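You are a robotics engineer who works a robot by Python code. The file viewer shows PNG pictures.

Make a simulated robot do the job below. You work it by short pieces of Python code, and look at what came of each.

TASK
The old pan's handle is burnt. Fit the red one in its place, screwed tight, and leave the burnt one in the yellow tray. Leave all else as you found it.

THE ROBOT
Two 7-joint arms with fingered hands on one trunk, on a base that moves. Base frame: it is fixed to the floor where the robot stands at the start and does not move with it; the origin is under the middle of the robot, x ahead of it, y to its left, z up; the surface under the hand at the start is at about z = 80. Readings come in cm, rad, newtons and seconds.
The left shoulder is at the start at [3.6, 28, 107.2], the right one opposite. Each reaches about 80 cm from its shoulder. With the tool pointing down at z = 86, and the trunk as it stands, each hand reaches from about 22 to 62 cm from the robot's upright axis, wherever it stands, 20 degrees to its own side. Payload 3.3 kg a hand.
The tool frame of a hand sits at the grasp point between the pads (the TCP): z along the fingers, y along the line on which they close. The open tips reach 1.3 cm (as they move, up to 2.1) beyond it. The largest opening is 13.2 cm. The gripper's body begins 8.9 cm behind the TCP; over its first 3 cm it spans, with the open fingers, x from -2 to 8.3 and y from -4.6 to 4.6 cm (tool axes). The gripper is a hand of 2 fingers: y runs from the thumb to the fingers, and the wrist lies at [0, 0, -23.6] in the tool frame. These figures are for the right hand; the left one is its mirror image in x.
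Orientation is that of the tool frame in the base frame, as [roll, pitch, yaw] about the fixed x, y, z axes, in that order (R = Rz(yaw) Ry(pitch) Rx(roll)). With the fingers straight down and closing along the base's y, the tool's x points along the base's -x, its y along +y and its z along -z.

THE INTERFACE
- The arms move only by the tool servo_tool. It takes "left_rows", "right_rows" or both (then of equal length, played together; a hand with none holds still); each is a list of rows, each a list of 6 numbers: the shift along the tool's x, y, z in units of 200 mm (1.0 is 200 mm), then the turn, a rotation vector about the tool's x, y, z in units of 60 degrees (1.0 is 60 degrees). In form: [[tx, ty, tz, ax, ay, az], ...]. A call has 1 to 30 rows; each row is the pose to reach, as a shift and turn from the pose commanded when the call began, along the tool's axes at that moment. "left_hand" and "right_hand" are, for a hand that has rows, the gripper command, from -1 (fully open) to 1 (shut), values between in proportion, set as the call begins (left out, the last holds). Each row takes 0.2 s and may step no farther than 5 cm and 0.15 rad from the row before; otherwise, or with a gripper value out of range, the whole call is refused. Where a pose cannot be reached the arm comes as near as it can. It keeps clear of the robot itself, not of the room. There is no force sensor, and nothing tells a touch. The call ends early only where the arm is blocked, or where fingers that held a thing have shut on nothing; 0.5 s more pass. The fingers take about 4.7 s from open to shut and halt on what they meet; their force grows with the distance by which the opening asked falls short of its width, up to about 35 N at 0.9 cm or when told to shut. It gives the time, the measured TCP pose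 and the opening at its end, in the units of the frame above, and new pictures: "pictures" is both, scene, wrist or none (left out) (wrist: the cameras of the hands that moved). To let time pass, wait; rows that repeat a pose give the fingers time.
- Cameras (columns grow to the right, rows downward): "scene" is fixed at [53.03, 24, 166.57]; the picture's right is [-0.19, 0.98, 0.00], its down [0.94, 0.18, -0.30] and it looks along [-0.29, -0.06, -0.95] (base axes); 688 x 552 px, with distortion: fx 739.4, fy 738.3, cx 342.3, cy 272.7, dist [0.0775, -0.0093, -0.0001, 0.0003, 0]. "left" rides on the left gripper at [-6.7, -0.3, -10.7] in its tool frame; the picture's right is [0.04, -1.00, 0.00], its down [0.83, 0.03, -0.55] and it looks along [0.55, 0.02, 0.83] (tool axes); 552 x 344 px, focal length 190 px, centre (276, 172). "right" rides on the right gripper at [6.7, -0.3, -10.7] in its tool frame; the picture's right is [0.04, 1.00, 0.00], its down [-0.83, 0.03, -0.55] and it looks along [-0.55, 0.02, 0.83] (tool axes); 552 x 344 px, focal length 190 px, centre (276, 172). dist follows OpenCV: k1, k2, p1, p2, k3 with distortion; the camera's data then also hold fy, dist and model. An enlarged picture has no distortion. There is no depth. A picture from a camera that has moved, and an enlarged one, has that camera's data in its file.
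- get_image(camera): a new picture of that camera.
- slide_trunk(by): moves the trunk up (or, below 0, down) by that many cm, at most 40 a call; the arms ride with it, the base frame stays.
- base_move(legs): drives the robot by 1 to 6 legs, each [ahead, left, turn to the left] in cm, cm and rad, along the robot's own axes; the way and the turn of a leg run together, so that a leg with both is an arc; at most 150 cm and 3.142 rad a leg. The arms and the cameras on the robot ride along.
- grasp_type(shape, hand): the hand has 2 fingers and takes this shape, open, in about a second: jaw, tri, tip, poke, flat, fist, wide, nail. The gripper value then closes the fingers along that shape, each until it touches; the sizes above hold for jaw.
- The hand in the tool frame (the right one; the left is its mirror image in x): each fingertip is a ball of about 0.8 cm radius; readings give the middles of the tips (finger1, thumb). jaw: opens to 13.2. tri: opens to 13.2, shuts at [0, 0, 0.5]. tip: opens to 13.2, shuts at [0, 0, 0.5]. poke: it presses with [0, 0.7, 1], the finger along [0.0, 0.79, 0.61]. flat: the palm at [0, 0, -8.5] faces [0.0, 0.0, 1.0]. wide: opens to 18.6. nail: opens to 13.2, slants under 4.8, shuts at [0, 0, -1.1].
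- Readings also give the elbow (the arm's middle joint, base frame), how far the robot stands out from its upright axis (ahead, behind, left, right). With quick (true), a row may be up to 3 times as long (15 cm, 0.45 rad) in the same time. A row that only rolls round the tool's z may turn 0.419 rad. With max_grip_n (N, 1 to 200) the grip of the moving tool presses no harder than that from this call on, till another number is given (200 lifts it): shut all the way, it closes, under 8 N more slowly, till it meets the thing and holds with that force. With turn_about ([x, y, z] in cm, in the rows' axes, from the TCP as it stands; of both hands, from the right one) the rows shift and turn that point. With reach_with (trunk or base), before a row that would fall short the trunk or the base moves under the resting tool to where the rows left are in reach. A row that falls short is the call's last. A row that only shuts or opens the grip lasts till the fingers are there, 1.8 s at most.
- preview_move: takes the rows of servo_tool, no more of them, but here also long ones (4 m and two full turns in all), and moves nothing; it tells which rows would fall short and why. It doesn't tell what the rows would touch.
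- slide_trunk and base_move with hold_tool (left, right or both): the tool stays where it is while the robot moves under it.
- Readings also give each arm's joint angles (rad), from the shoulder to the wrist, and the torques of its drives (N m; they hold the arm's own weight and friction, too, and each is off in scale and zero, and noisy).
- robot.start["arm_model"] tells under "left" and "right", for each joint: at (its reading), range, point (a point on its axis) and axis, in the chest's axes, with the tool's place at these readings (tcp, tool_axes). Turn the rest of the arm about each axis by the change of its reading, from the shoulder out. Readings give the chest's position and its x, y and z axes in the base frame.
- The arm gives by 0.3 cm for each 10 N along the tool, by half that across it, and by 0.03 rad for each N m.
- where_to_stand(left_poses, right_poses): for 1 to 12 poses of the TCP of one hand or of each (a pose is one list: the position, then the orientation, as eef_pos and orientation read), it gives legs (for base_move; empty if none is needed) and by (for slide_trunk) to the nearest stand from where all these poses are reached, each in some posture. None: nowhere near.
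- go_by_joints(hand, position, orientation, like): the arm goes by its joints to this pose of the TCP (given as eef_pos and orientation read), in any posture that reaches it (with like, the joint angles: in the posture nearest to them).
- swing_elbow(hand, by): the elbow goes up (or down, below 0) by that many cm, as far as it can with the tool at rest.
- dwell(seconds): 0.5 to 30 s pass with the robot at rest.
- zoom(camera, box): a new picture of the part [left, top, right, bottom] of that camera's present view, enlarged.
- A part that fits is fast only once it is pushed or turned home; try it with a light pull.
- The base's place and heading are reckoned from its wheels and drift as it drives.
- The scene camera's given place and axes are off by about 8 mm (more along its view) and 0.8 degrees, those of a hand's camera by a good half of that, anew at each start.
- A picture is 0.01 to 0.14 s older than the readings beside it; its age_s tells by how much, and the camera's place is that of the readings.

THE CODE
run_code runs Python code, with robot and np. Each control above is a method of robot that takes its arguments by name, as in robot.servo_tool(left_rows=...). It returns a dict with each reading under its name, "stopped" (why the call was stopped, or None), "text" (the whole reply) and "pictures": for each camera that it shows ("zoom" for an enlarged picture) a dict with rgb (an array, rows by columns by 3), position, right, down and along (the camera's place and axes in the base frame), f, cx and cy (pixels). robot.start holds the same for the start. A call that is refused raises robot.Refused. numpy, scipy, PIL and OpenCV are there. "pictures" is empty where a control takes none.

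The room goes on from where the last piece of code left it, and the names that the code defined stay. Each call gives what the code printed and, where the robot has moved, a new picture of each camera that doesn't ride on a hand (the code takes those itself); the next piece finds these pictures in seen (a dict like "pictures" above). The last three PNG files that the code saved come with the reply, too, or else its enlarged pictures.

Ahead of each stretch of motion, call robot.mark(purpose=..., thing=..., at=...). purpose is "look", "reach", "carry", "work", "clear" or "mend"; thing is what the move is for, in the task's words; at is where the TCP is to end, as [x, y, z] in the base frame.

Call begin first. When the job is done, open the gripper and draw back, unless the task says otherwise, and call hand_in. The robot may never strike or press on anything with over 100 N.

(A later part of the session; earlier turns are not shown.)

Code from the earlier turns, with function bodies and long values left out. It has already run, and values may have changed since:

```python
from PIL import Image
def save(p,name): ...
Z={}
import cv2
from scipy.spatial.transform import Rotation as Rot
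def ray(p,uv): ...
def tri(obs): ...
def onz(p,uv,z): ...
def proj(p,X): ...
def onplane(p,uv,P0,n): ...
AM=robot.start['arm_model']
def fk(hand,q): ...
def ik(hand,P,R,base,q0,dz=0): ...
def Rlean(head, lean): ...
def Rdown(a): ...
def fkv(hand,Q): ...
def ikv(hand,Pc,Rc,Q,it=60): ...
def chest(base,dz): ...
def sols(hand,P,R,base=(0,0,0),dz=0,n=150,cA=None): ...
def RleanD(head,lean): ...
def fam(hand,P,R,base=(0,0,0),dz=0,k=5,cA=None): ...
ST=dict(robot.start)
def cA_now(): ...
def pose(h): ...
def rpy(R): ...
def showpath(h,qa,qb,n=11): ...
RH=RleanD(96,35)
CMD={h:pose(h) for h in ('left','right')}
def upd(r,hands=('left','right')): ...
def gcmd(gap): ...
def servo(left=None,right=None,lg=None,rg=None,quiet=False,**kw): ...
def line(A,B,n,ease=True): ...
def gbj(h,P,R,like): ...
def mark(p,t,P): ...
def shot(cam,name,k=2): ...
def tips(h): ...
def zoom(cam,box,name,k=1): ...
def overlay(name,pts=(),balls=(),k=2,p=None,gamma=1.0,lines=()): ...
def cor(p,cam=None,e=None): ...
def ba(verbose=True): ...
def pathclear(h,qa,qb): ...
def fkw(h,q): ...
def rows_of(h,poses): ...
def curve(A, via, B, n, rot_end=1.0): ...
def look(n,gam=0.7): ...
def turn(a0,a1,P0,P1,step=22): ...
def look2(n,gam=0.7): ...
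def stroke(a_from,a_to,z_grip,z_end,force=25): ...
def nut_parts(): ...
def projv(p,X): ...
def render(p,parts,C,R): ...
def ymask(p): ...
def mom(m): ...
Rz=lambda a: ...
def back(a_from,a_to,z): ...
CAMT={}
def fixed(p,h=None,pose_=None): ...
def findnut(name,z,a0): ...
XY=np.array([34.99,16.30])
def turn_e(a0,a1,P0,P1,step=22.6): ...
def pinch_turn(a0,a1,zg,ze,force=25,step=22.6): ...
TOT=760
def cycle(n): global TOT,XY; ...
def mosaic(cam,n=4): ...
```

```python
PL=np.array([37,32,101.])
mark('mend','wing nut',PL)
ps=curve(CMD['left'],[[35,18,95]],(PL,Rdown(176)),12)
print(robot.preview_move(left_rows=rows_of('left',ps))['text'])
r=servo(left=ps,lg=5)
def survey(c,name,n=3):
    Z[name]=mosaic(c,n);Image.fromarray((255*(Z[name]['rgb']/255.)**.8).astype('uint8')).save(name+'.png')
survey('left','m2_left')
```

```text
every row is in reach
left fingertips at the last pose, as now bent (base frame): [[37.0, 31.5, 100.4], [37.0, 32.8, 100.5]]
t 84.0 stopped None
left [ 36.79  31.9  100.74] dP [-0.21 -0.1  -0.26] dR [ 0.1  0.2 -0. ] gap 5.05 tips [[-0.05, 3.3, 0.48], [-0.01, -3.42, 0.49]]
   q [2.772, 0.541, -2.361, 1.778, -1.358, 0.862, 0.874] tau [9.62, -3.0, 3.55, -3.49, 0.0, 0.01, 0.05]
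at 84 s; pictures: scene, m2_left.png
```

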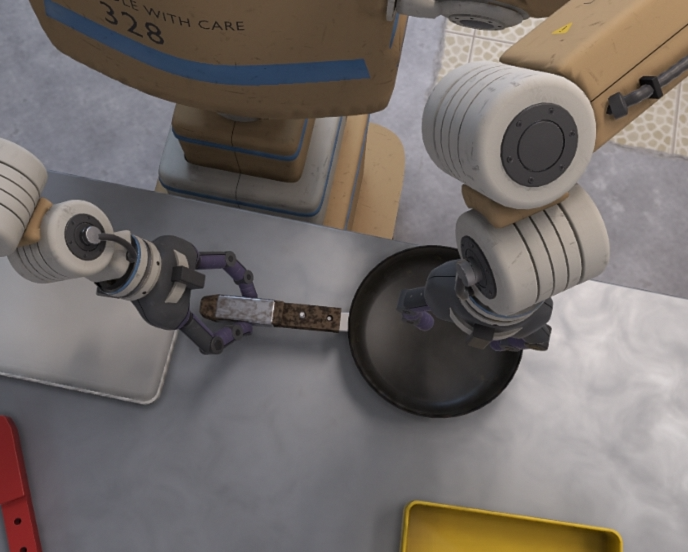

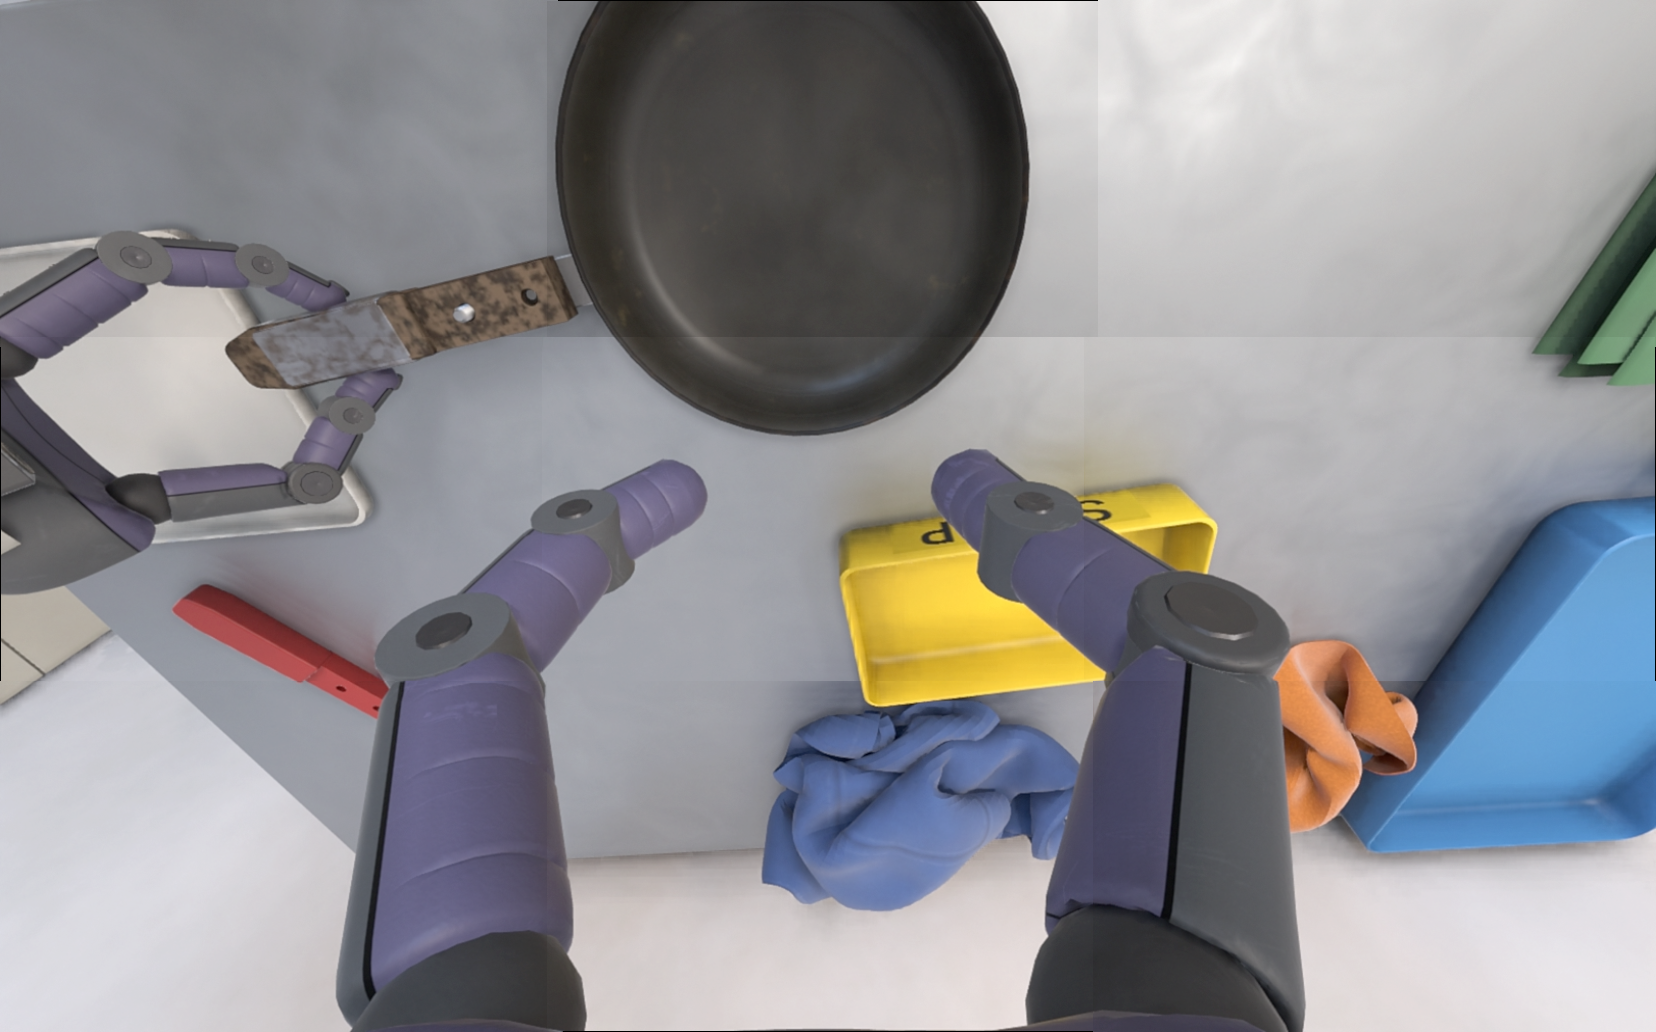

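```python
zoom('left',[330,255,390,293],'sp',2)
zoom('scene',[140,90,440,260],'col',2)
zoom('scene',[0,0,200,190],'fl1',1)
```

```text
at 84 s; pictures: sp.png, col.png, fl1.png
```

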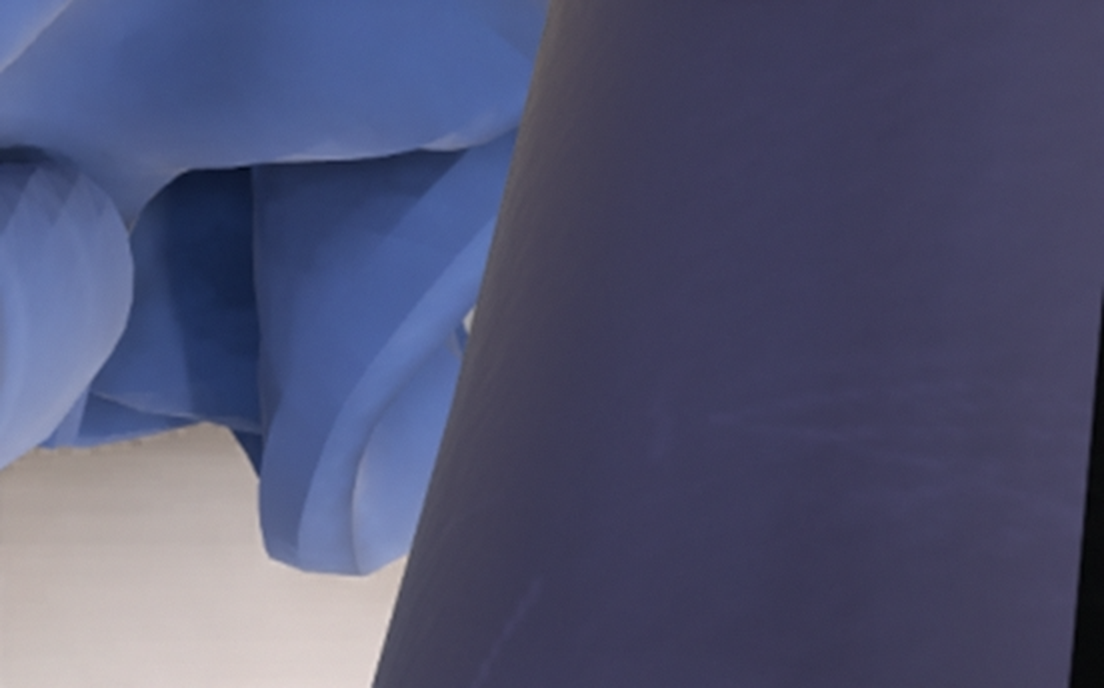

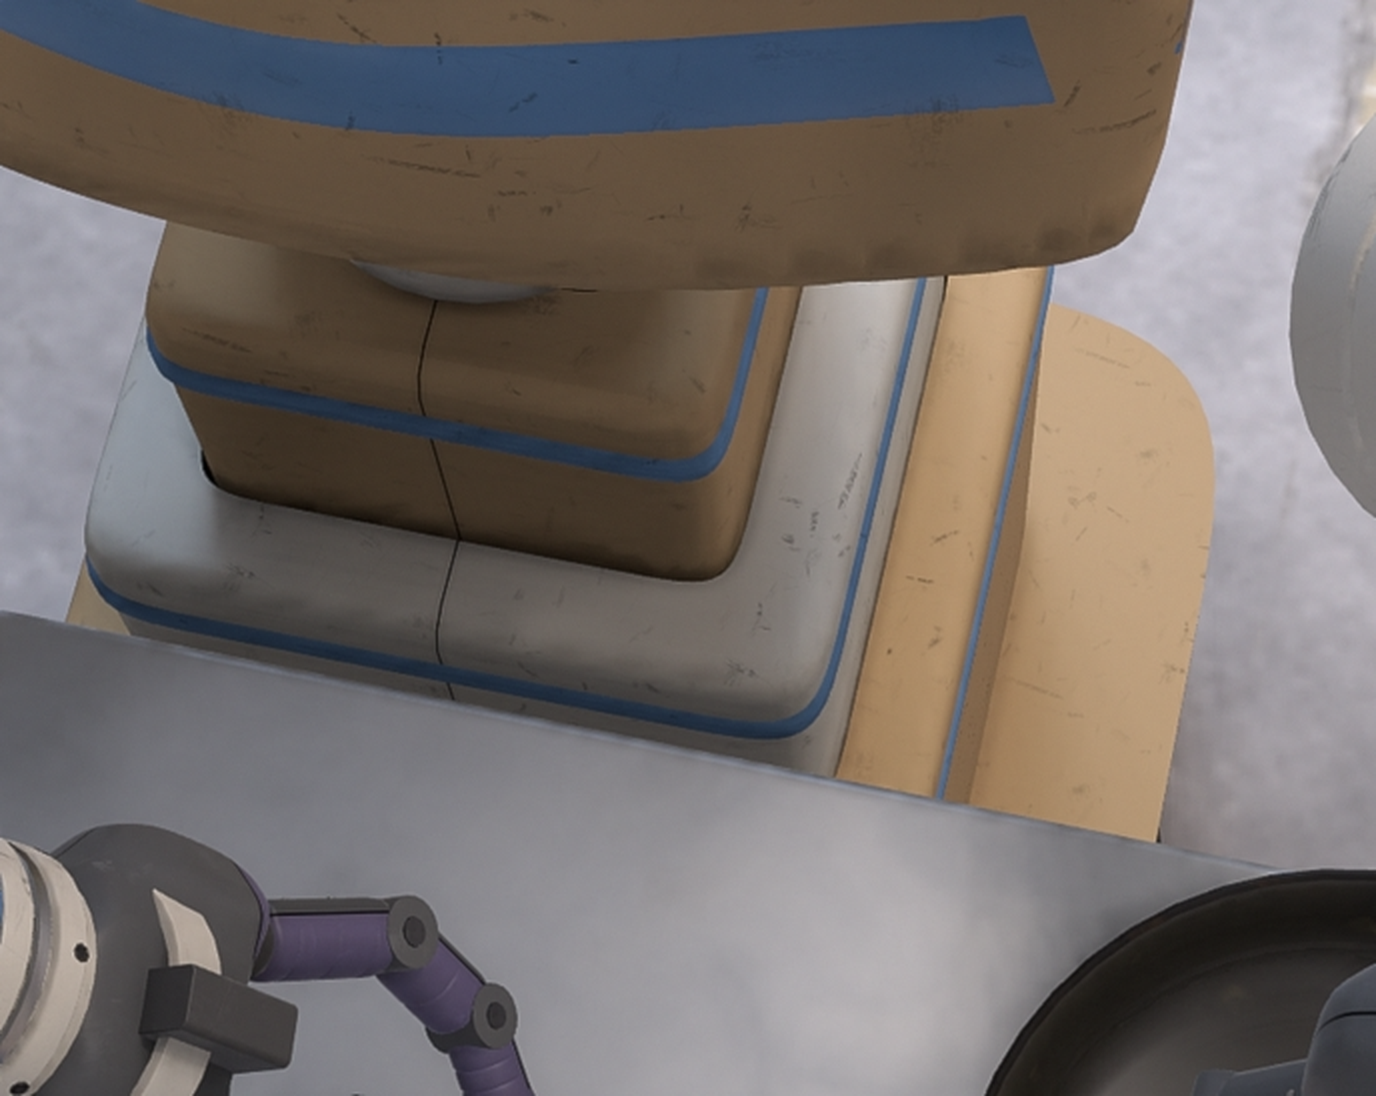

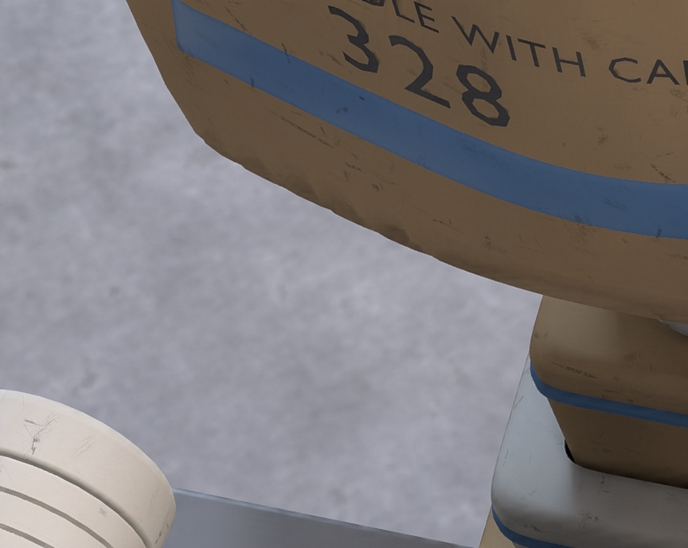

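```python
def Rtilt(a,tilt,az=0):
    # Rdown(a) with the fingers tilted by 'tilt' toward azimuth az
    ax=np.array([np.sin(np.radians(az)),-np.cos(np.radians(az)),0]);return Rot.from_rotvec(ax*np.radians(tilt)).as_matrix()@Rdown(a)
def track(h,ps,q=None):
    c,A=cA_now();q=np.array([ST[h+'_joint angles']]) if q is None else np.array([q]);rg=np.array(AM[h]['range'])
    for P,R in ps:q,e,pts=ikv(h,A.T@(P-c),A.T@R,q,15)
    print('end q',q[0].round(2),'err',e.round(3),'elbow',(A@pts[0,3]+c).round(0))
for P,R in [([61,34,108],Rtilt(96,35)),([60,32,110],Rtilt(96,30))]:
    P=np.array(P,float);ps=line(CMD['left'],(P,R),15);track('left',ps)
    print(robot.preview_move(left_rows=rows_of('left',ps))['text'],P+R@CAMT['left'][0],R@CAMT['left'][1][:,2])
```

```text
end q [ 2.57  0.34 -2.57  1.13 -0.83  0.62 -0.59] err [0.] elbow [ 22.  36. 128.]
every row is in reach
left fingertips at the last pose, as now bent (base frame): [[58.6, 33.6, 105.6], [64.0, 34.3, 109.4]] [ 54.519  40.726 116.522] [ 0.507 -0.552 -0.662]
end q [ 2.52  0.2  -2.57  0.88 -1.    0.83 -0.72] err [0.] elbow [ 24.  32. 128.]
every row is in reach
left fingertips at the last pose, as now bent (base frame): [[57.4, 31.6, 107.8], [63.1, 32.3, 111.2]] [ 54.287  38.726 119.054] [ 0.447 -0.552 -0.704]
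at 84 s; pictures: scene
```

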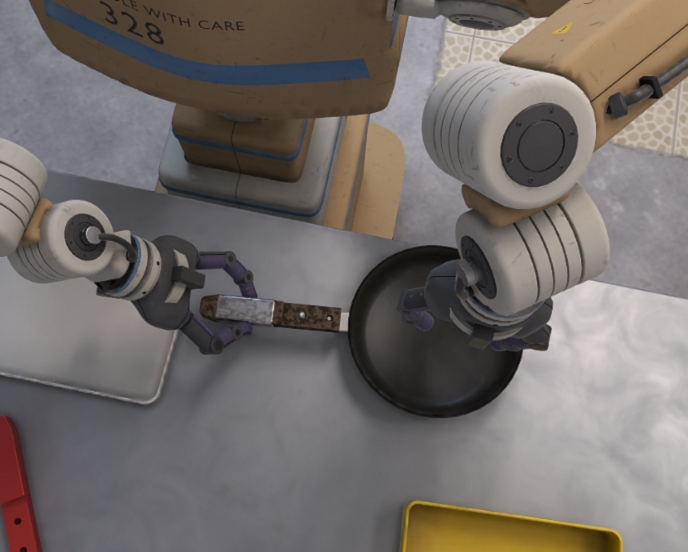

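```python
P=np.array([62,33,107.]);R=Rtilt(6,35)
ps=[]
for i in range(1,25):
    s=i/24;ps.append((CMD['left'][0]+(P-CMD['left'][0])*(s*s*(3-2*s)),Rtilt(176-170*s,35*s)))
track('left',ps);print(robot.preview_move(left_rows=rows_of('left',ps))['text'])
mark('look','wing nut',P)
r=servo(left=ps)
survey('left','m3_left')
```

```text
end q [ 2.53  0.31 -2.57  1.11 -0.81  0.61 -2.13] err [0.] elbow [ 23.  35. 127.]
every row is in reach
left fingertips at the last pose, as now bent (base frame): [[62.0, 36.2, 106.3], [62.6, 29.6, 106.7]]
t 89.4 stopped None
left [ 62.07  32.93 106.88] dP [ 0.07 -0.07 -0.12] dR [-0.   0.1  0.1] gap 5.05 tips [[-0.05, 3.3, 0.48], [-0.01, -3.42, 0.49]]
   q [2.424, 0.382, -2.213, 1.0, -1.148, 0.433, -2.375] tau [15.32, -2.24, 3.43, -3.37, 0.67, -0.22, 0.08]
at 89 s; pictures: scene, m3_left.png
```

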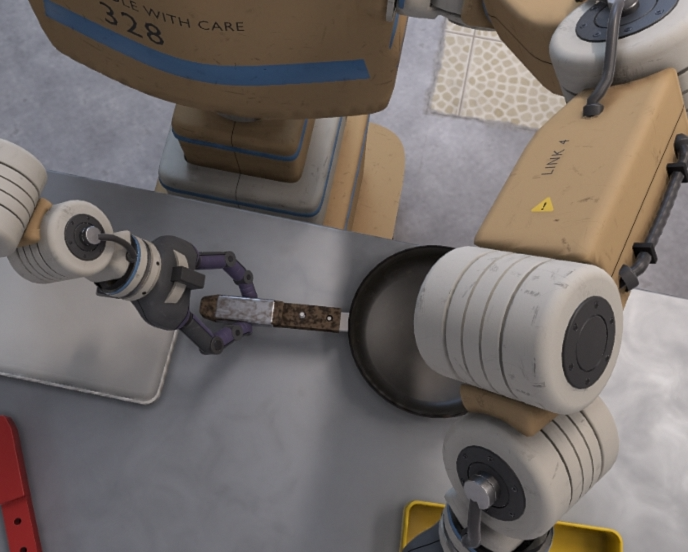

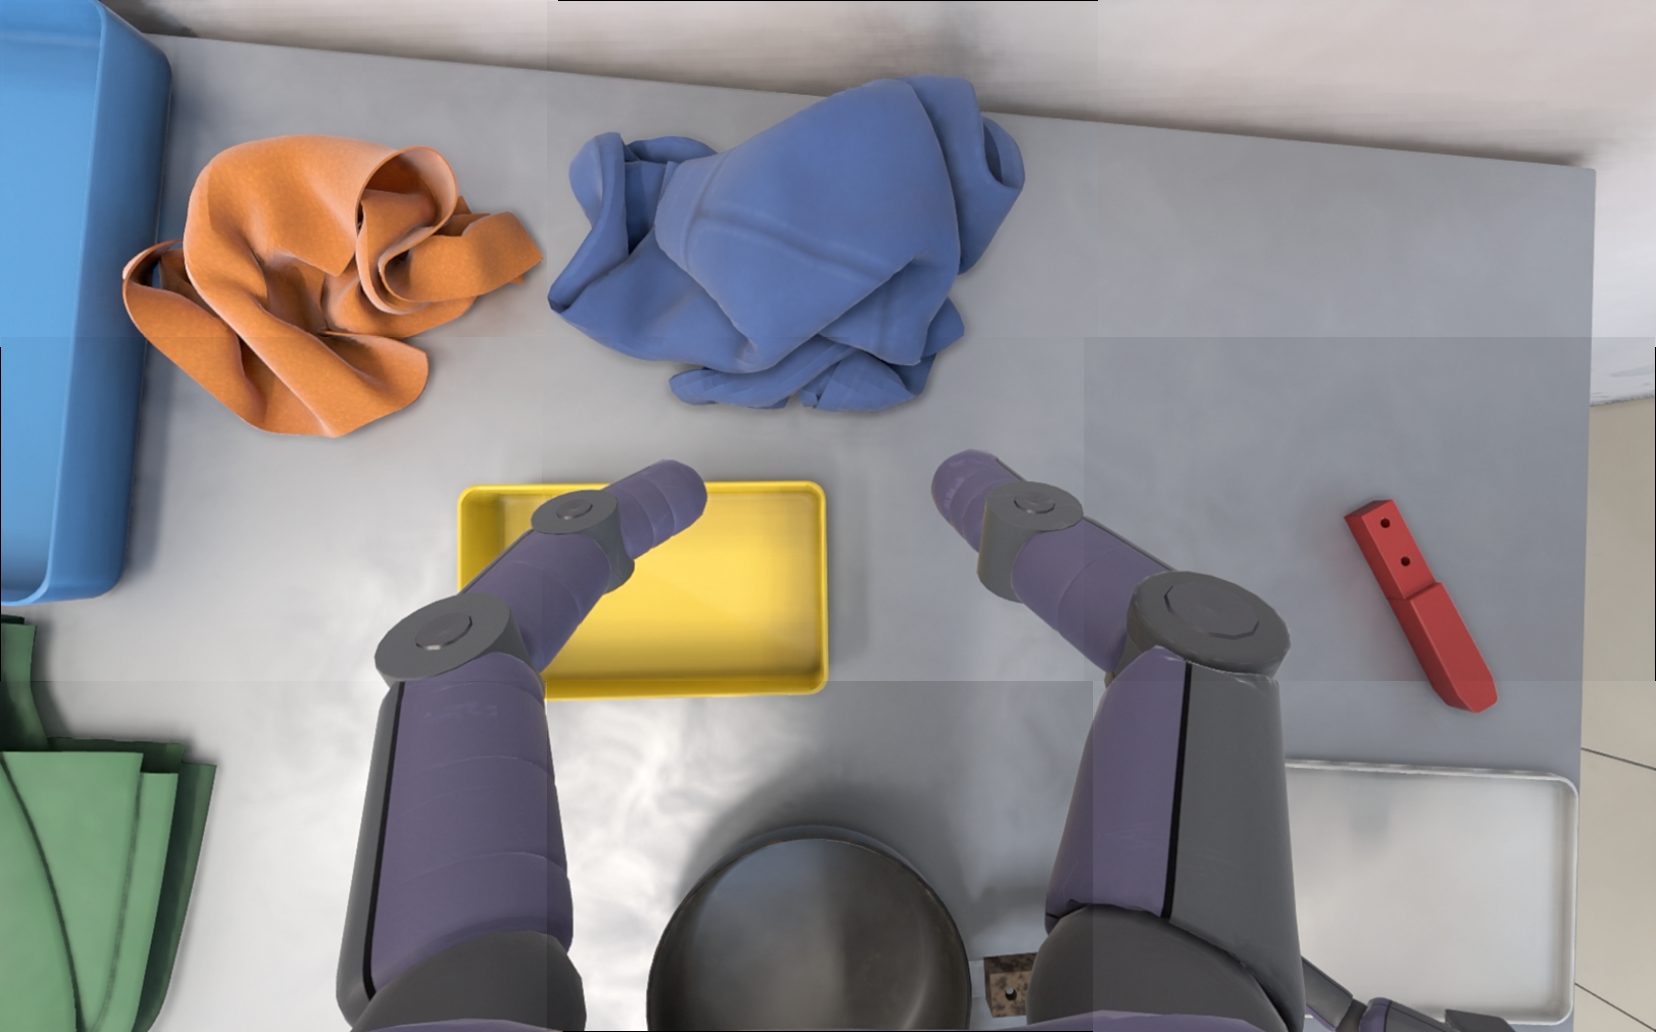

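```python
p=fixed(Z['m3_left'])
TR=[onz(p,uv,84.0) for uv in [(826,482),(828,692),(459,487)]];print('tray',TR)
for a,b in [((1405,561),(81,427)),((1385,523),(104,532))]:print('red hole',tri([(p,a),(cor(Z['s_red'],'scene'),b)]))
zoom('scene',[255,275,355,355],'s14')
def Rlt(head,lean,roll=0):
    # left hand across a handle with heading head, wrist leaning toward the nose
    h=np.radians(head);uu=np.array([np.cos(h),np.sin(h),0])
    return Rot.from_rotvec(-uu*np.radians(roll)).as_matrix()@Rtilt(head,lean,head+180)
GL=np.array([35.2,13.0,84.9])
for lean,roll in ((12,0),(12,6),(12,10),(12,14)):
    Rg=Rlt(96,lean);Rt=Rlt(94,lean,roll)
    ps=[(GL+[0,4,8],Rg),(GL,Rg),(GL+[0,0,5],Rg),(np.array([57,40.5,90]),Rt),(np.array([57,40.5,81.8]),Rt)]
    print(lean,roll,Rt[:,2],robot.preview_move(left_rows=rows_of('left',ps))['text'])
```

```text
tray [array([64.553, 32.173, 84.   ]), array([51.627, 31.306, 84.   ]), array([62.903, 54.438, 84.   ])]
red hole (array([61.709, -8.798, 80.684]), [0.04, 0.04])
red hole (array([64.286, -7.243, 80.706]), [0.04, 0.04])
12 0 [ 0.015 -0.207 -0.978] left hand would fall short: row 4, 5 (row 4: joint 3 at its end (1 is at the shoulder); short by 6.5 cm and 0.0 rad; another posture of the arm reaches the last pose; with reach_with the robot looks for a place from which the rows are in reach)
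left fingertips at the last pose, as now bent (base frame): [[53.7, 40.1, 81.2], [60.4, 40.6, 81.2]]
12 6 [ 0.116 -0.2   -0.973] left hand would fall short: row 4, 5 (row 4: joint 3 at its end (1 is at the shoulder); short by 3.0 cm and 0.0 rad; another posture of the arm reaches the last pose; with reach_with the robot looks for a place from which the rows are in reach)
left fingertips at the last pose, as now bent (base frame): [[53.8, 40.1, 80.9], [60.5, 40.6, 81.6]]
12 10 [ 0.184 -0.196 -0.963] every row is in reach
left fingertips at the last pose, as now bent (base frame): [[53.9, 40.1, 80.6], [60.5, 40.6, 81.8]]
12 14 [ 0.251 -0.191 -0.949] every row is in reach
left fingertips at the last pose, as now bent (base frame): [[54.0, 40.1, 80.4], [60.4, 40.6, 82.1]]
at 89 s; pictures: scene, s14.png
```

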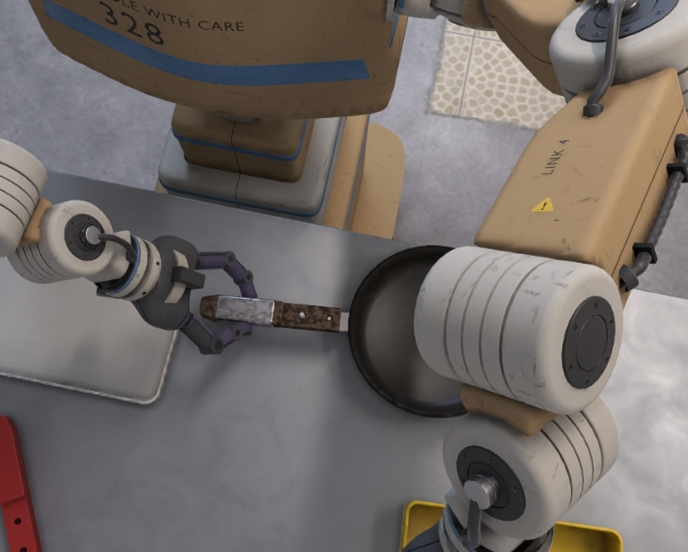

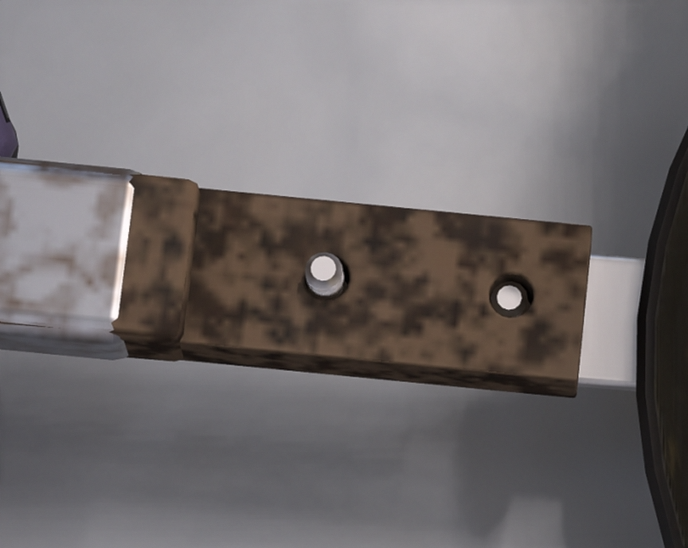

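```python
H1=onz(cor(Z['s14']),(327,277),84.89);H2=onz(cor(Z['s14']),(511,295),84.89);u=(H2-H1)/np.linalg.norm(H2-H1);w=np.array([u[1],-u[0],0]);hd=np.degrees(np.arctan2(u[1],u[0]));print(H1,H2,hd)
Rg=Rlt(hd,12,3);B=H1-3.15*u;B[2]=84.6;GL=B-0.45*Rg[:,2]
mark('reach','burnt handle',GL)
ps=curve(CMD['left'],[GL+[3,8,14],GL+[0,1.5,7]],(GL,Rg),24,rot_end=0.75)
print(robot.preview_move(left_rows=rows_of('left',ps))['text'])
r=servo(left=ps)
zoom('left',[185,95,365,207],'l15',2);zoom('right',[205,130,345,217],'r15',2)
```

```text
[34.856 16.275 84.89 ] [34.553 19.261 84.89 ] 95.80939288884416
every row is in reach
left fingertips at the last pose, as now bent (base frame): [[31.9, 12.8, 84.2], [38.6, 13.4, 84.6]]
t 94.6 stopped None
left [35.31 13.13 84.85] dP [ 0.17 -0.1  -0.19] dR [-0.   0.1 -0.1] gap 5.05 tips [[-0.05, 3.3, 0.48], [-0.01, -3.42, 0.49]]
   q [2.149, 0.464, -1.887, 2.136, -1.058, 0.237, 0.236] tau [12.21, -0.5, 5.01, -1.66, 0.28, -0.17, 0.08]
at 95 s; pictures: scene, l15.png, r15.png
```

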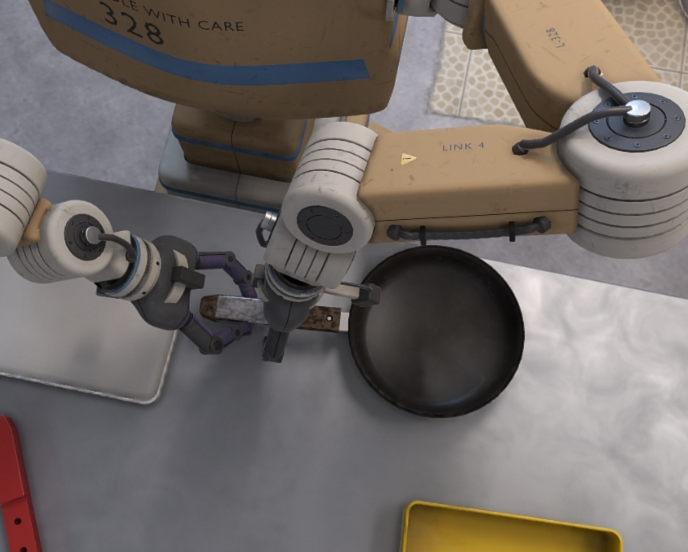

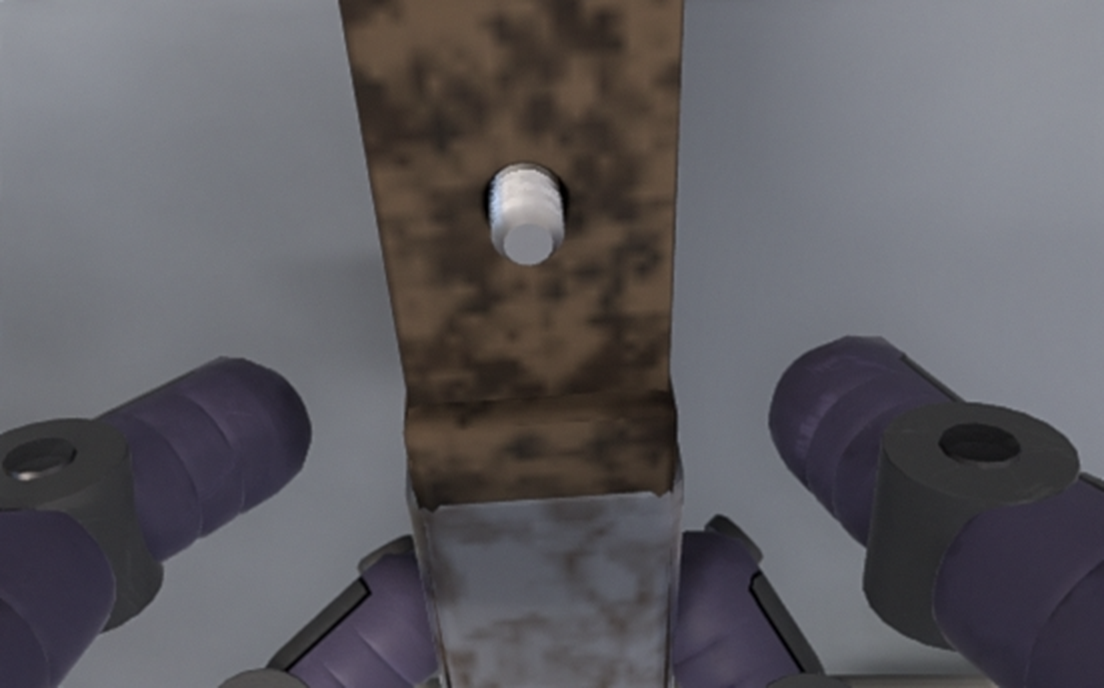

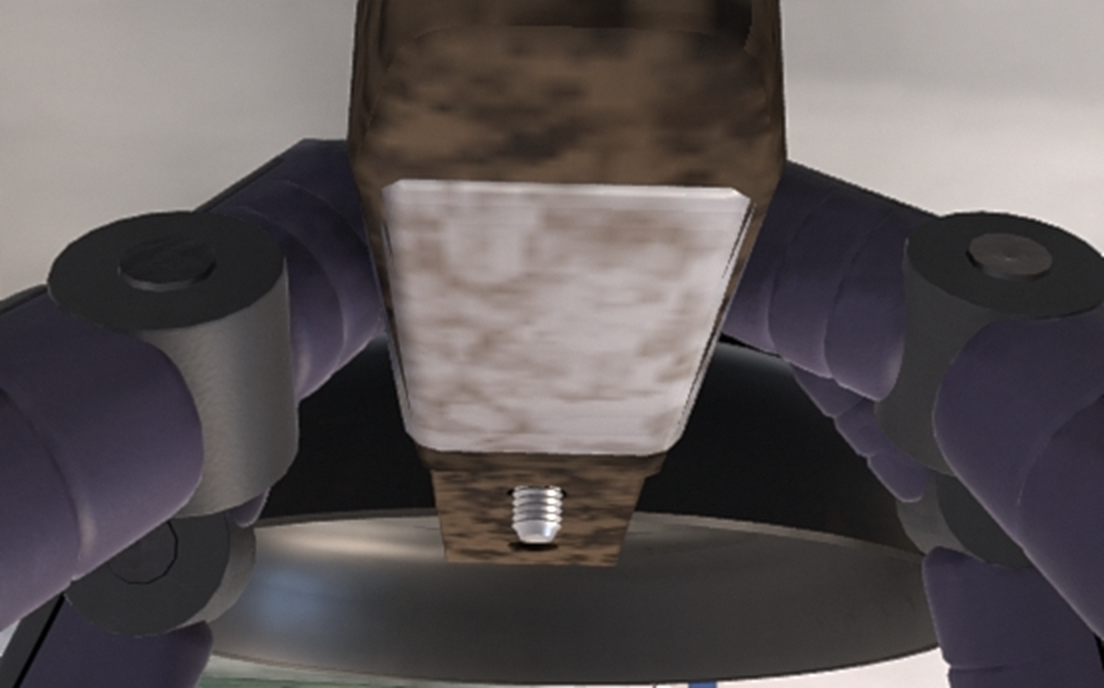

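```python
r=servo(left=[CMD['left']],lg=0,max_grip_n=15)
if 2.2<ST['left_finger_gap']<3.1:
    PR=np.array([27,-42,93.]);RR=RleanD(90,0)
    P0=CMD['right'][0]
    ps=[CMD['right']]+curve(CMD['right'],[P0-RH[:,2]*12,[34,-25,96]],(PR,RR),20)
    t=robot.preview_move(right_rows=rows_of('right',ps))['text'];print(t);track('right',ps)
    if t.startswith('every'):
        mark('look','wing nut',PR)
        r=servo(right=ps,rg=5.5)
        survey('right','m4_right')
```

```text
t 96.3 stopped None
left [35.32 13.14 84.84] dP [ 0.18 -0.09 -0.2 ] dR [-0.1  0.1 -0.1] gap 2.39 tips [[0.0, 1.91, 0.51], [-0.05, -2.04, 0.44]]
   q [2.149, 0.464, -1.888, 2.136, -1.058, 0.237, 0.236] tau [12.01, -0.84, 4.99, -2.13, 0.29, -0.01, 0.03]
right hand would fall short: row 20, 21 (row 20: joint 1, 5 at its end (1 is at the shoulder); short by 0.5 cm and 0.0 rad; another posture of the arm reaches the last pose; with reach_with the robot looks for a place from which the rows are in reach)
right fingertips at the last pose, as now bent (base frame): [[25.2, -42.0, 92.5], [28.9, -42.0, 92.6]]
end q [ 2.97  1.02 -2.56  2.22 -1.47  0.6  -0.67] err [0.042] elbow [ 10. -52. 123.]
at 96 s; pictures: scene
```

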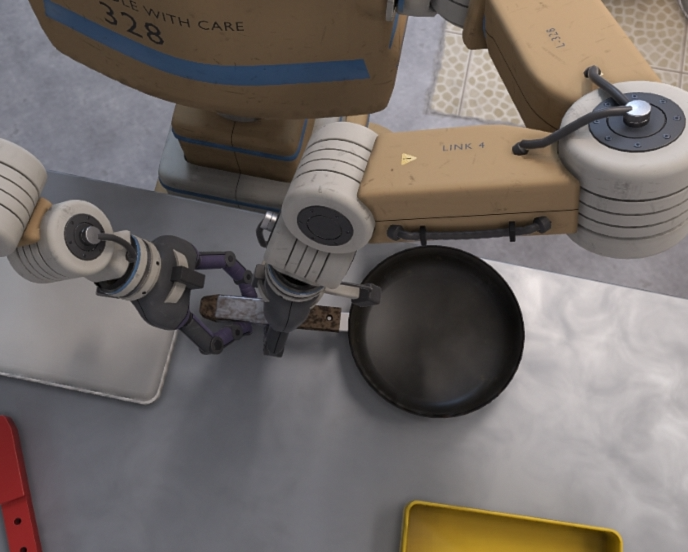

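```python
P0=CMD['right'][0]
for PR,RR in [([26,-40,91],RleanD(90,-10)),([28,-39,90],RleanD(90,-8)),([30,-38,90],RleanD(90,-5))]:
    PR=np.array(PR,float)
    ps=[CMD['right']]+curve(CMD['right'],[P0-RH[:,2]*14,[34,-25,96]],(PR,RR),20)
    t=robot.preview_move(right_rows=rows_of('right',ps))['text'];print(t);track('right',ps)
    if t.startswith('every'):
        mark('look','wing nut',PR)
        r=servo(right=ps,rg=5.5)
        survey('right','m4_right');break
```

```text
every row is in reach
right fingertips at the last pose, as now bent (base frame): [[24.2, -40.1, 90.5], [27.9, -40.1, 90.6]]
end q [ 2.83  0.95 -2.36  2.45 -1.47  0.52 -0.35] err [0.] elbow [ 13. -51. 124.]
t 102.4 stopped None
right [ 26.   -40.02  90.94] dP [ 0.   -0.02 -0.06] dR [ 0.4 -0.1 -0. ] gap 5.55 tips [[-0.01, 3.56, 0.48], [-0.02, -3.61, 0.53]]
   q [2.84, 0.958, -2.37, 2.463, -1.459, 0.52, -0.34] tau [7.0, -5.68, 3.37, -2.77, -0.17, -0.08, 0.07]
at 102 s; pictures: scene, m4_right.png
```

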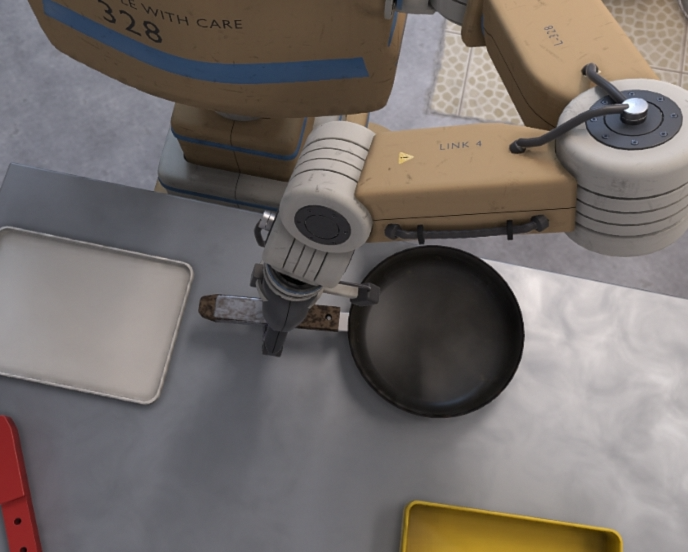

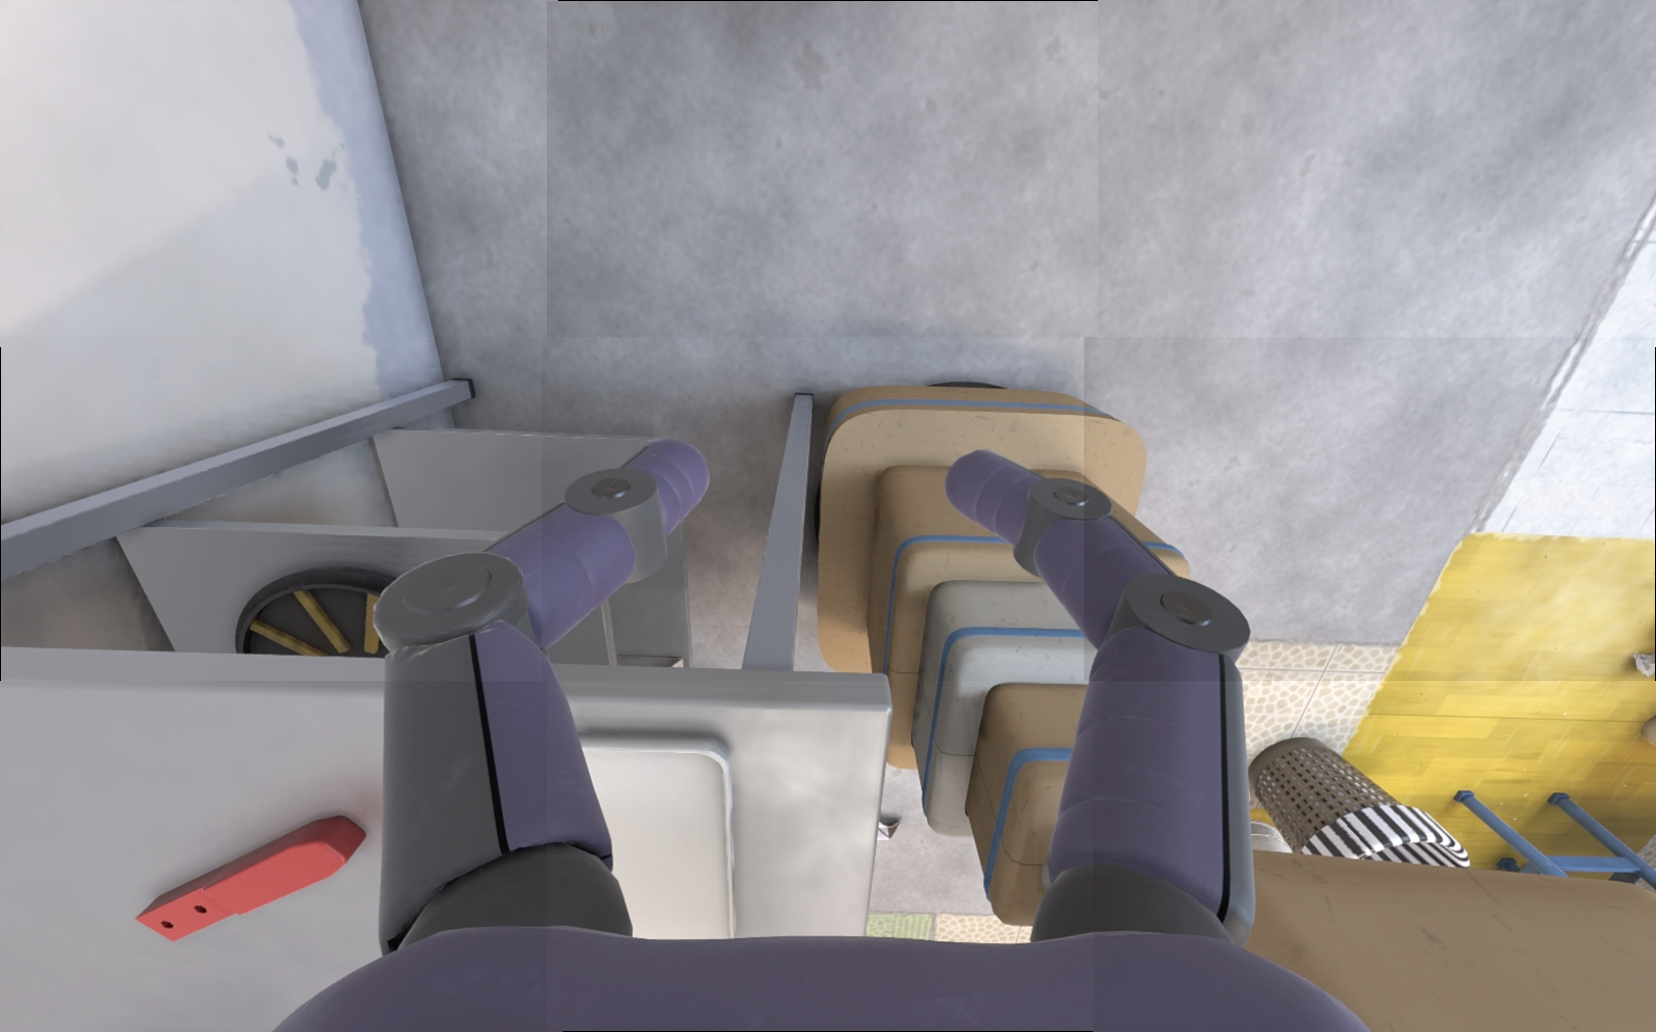

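```python
def tiles(cam,cs,name,hw=30,gam=0.8,cols=2):
    ims=[]
    for i,(a,b) in enumerate(cs):
        W,H=(688,552) if cam=='scene' else (552,344);hh=hw*H/W
        a=min(max(a,hw),W-hw);b=min(max(b,hh+1),H-hh-1)
        p=dict(robot.zoom(camera=cam,box=[int(a-hw),int(b-hh),int(a+hw),int(b+hh)])['pictures']['zoom']);p['cam']=cam;Z[f'{name}{i}']=p
        ims.append((255*(p['rgb']/255.)**gam).astype('uint8'))
    while len(ims)%cols:ims.append(ims[0]*0)
    Image.fromarray(np.vstack([np.hstack(ims[i:i+cols]) for i in range(0,len(ims),cols)])).save(name+'.png')
tiles('right',[(515,186),(298,278),(235,210),(520,235),(450,225),(490,265)],'t16',hw=35)
```

```text
at 102 s; pictures: t16.png
```

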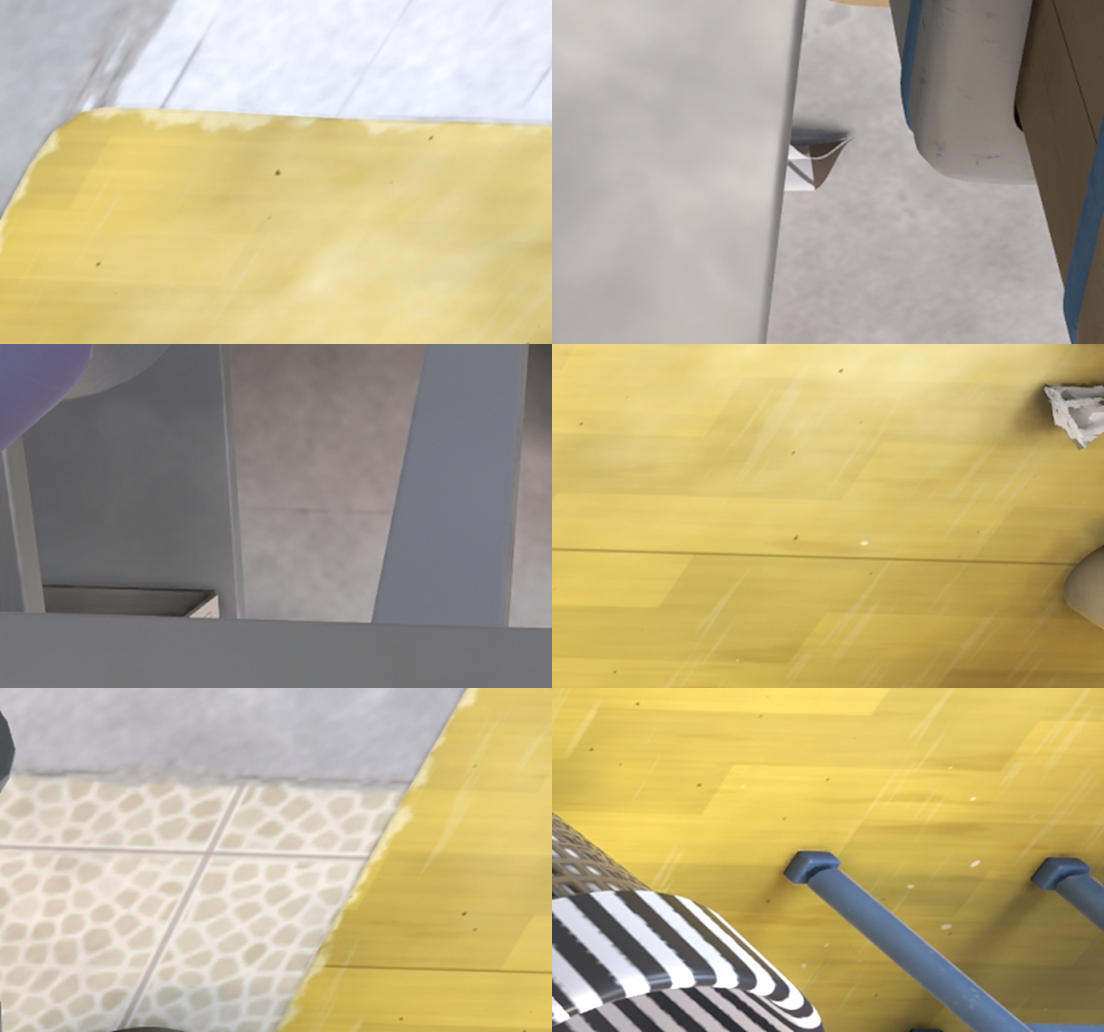

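```python
PTRAY=np.array([57.4,42.3,81.7])
mark('carry','burnt handle',PTRAY)
r=servo(left=line(CMD['left'],(GL+[0,0,3.2],Rg),7))
zoom('scene',[180,255,380,415],'s17');survey('left','m5_left')
```

```text
t 104.8 stopped None
left [35.15 13.26 87.99] dP [ 0.01  0.03 -0.25] dR [-0.   0.1 -0.1] gap 2.38 tips [[0.0, 1.91, 0.51], [0.04, -1.88, 0.43]]
   q [2.213, 0.478, -1.843, 2.124, -1.093, 0.332, 0.237] tau [11.77, 0.16, 4.95, -2.29, 0.28, -0.15, 0.01]
at 105 s; pictures: scene, s17.png, m5_left.png
```

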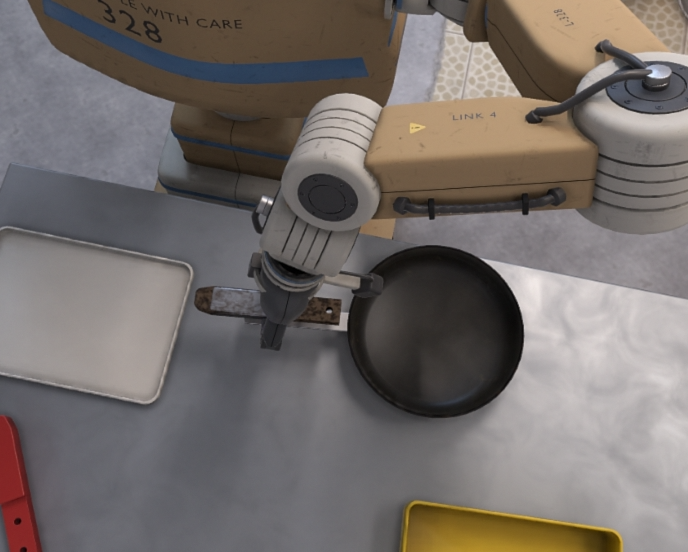

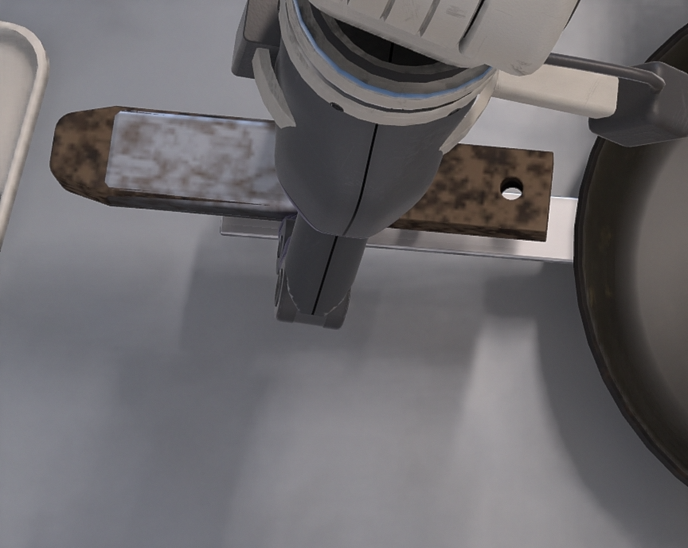

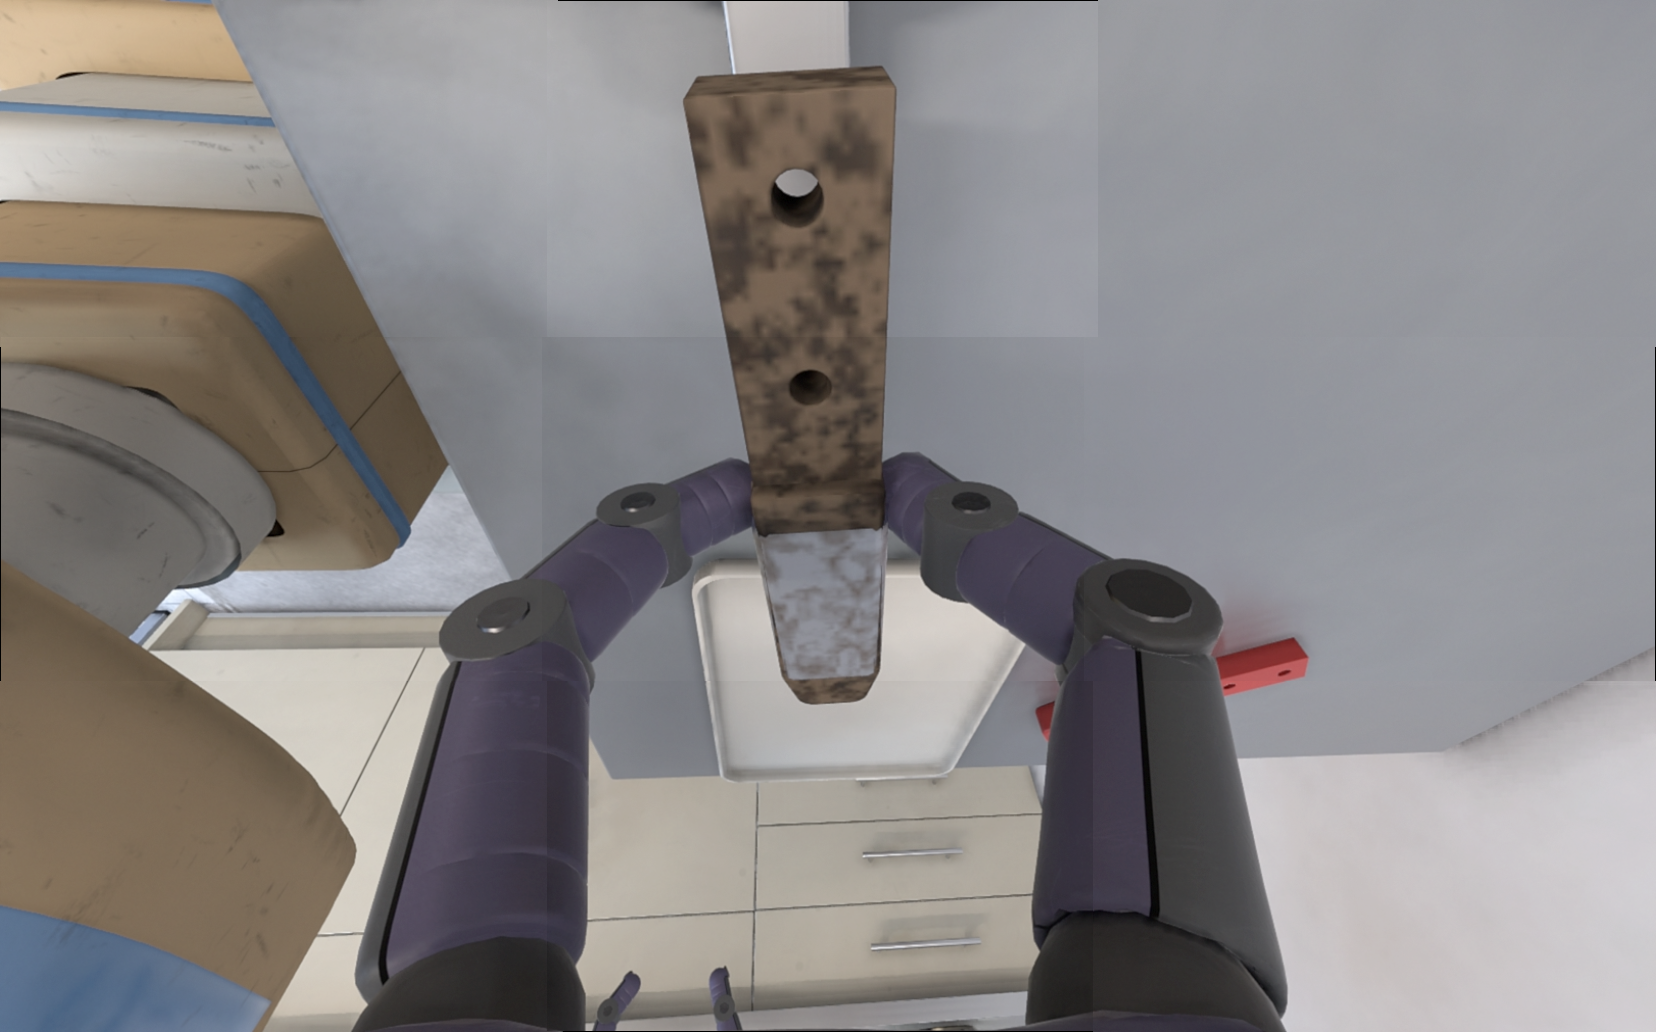

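```python
for roll in (9,10,11,13):
    Rt=Rlt(94,12,roll);PT_=np.array([57.2,41.8,81.7])
    ps=curve(CMD['left'],[[44,22,91]],(PT_+[0,0,5.3],Rt),15)
    t=robot.preview_move(left_rows=rows_of('left',ps+[(PT_,Rt)]))['text'];print(roll,t)
    if t.startswith('every'):
        r=servo(left=ps);survey('left','m6_left');break
```

```text
9 left hand would fall short: row 15 (row 15: joint 3 at its end (1 is at the shoulder); short by 0.7 cm and 0.0 rad; another posture of the arm reaches the last pose; with reach_with the robot looks for a place from which the rows are in reach)
left fingertips at the last pose, as now bent (base frame): [[55.4, 41.5, 80.8], [59.2, 41.8, 81.5]]
10 every row is in reach
left fingertips at the last pose, as now bent (base frame): [[55.5, 41.5, 80.8], [59.2, 41.8, 81.6]]
t 108.9 stopped None
left [57.29 41.64 87.02] dP [ 0.09 -0.16  0.02] dR [ 0.2 -0.1  0.2] gap 2.38 tips [[0.0, 1.91, 0.51], [0.04, -1.88, 0.43]]
   q [1.998, 0.429, -2.503, 0.579, -1.054, 0.976, -1.171] tau [17.65, -1.96, 1.9, -3.53, 0.29, 0.11, 0.04]
at 109 s; pictures: scene, m6_left.png
```

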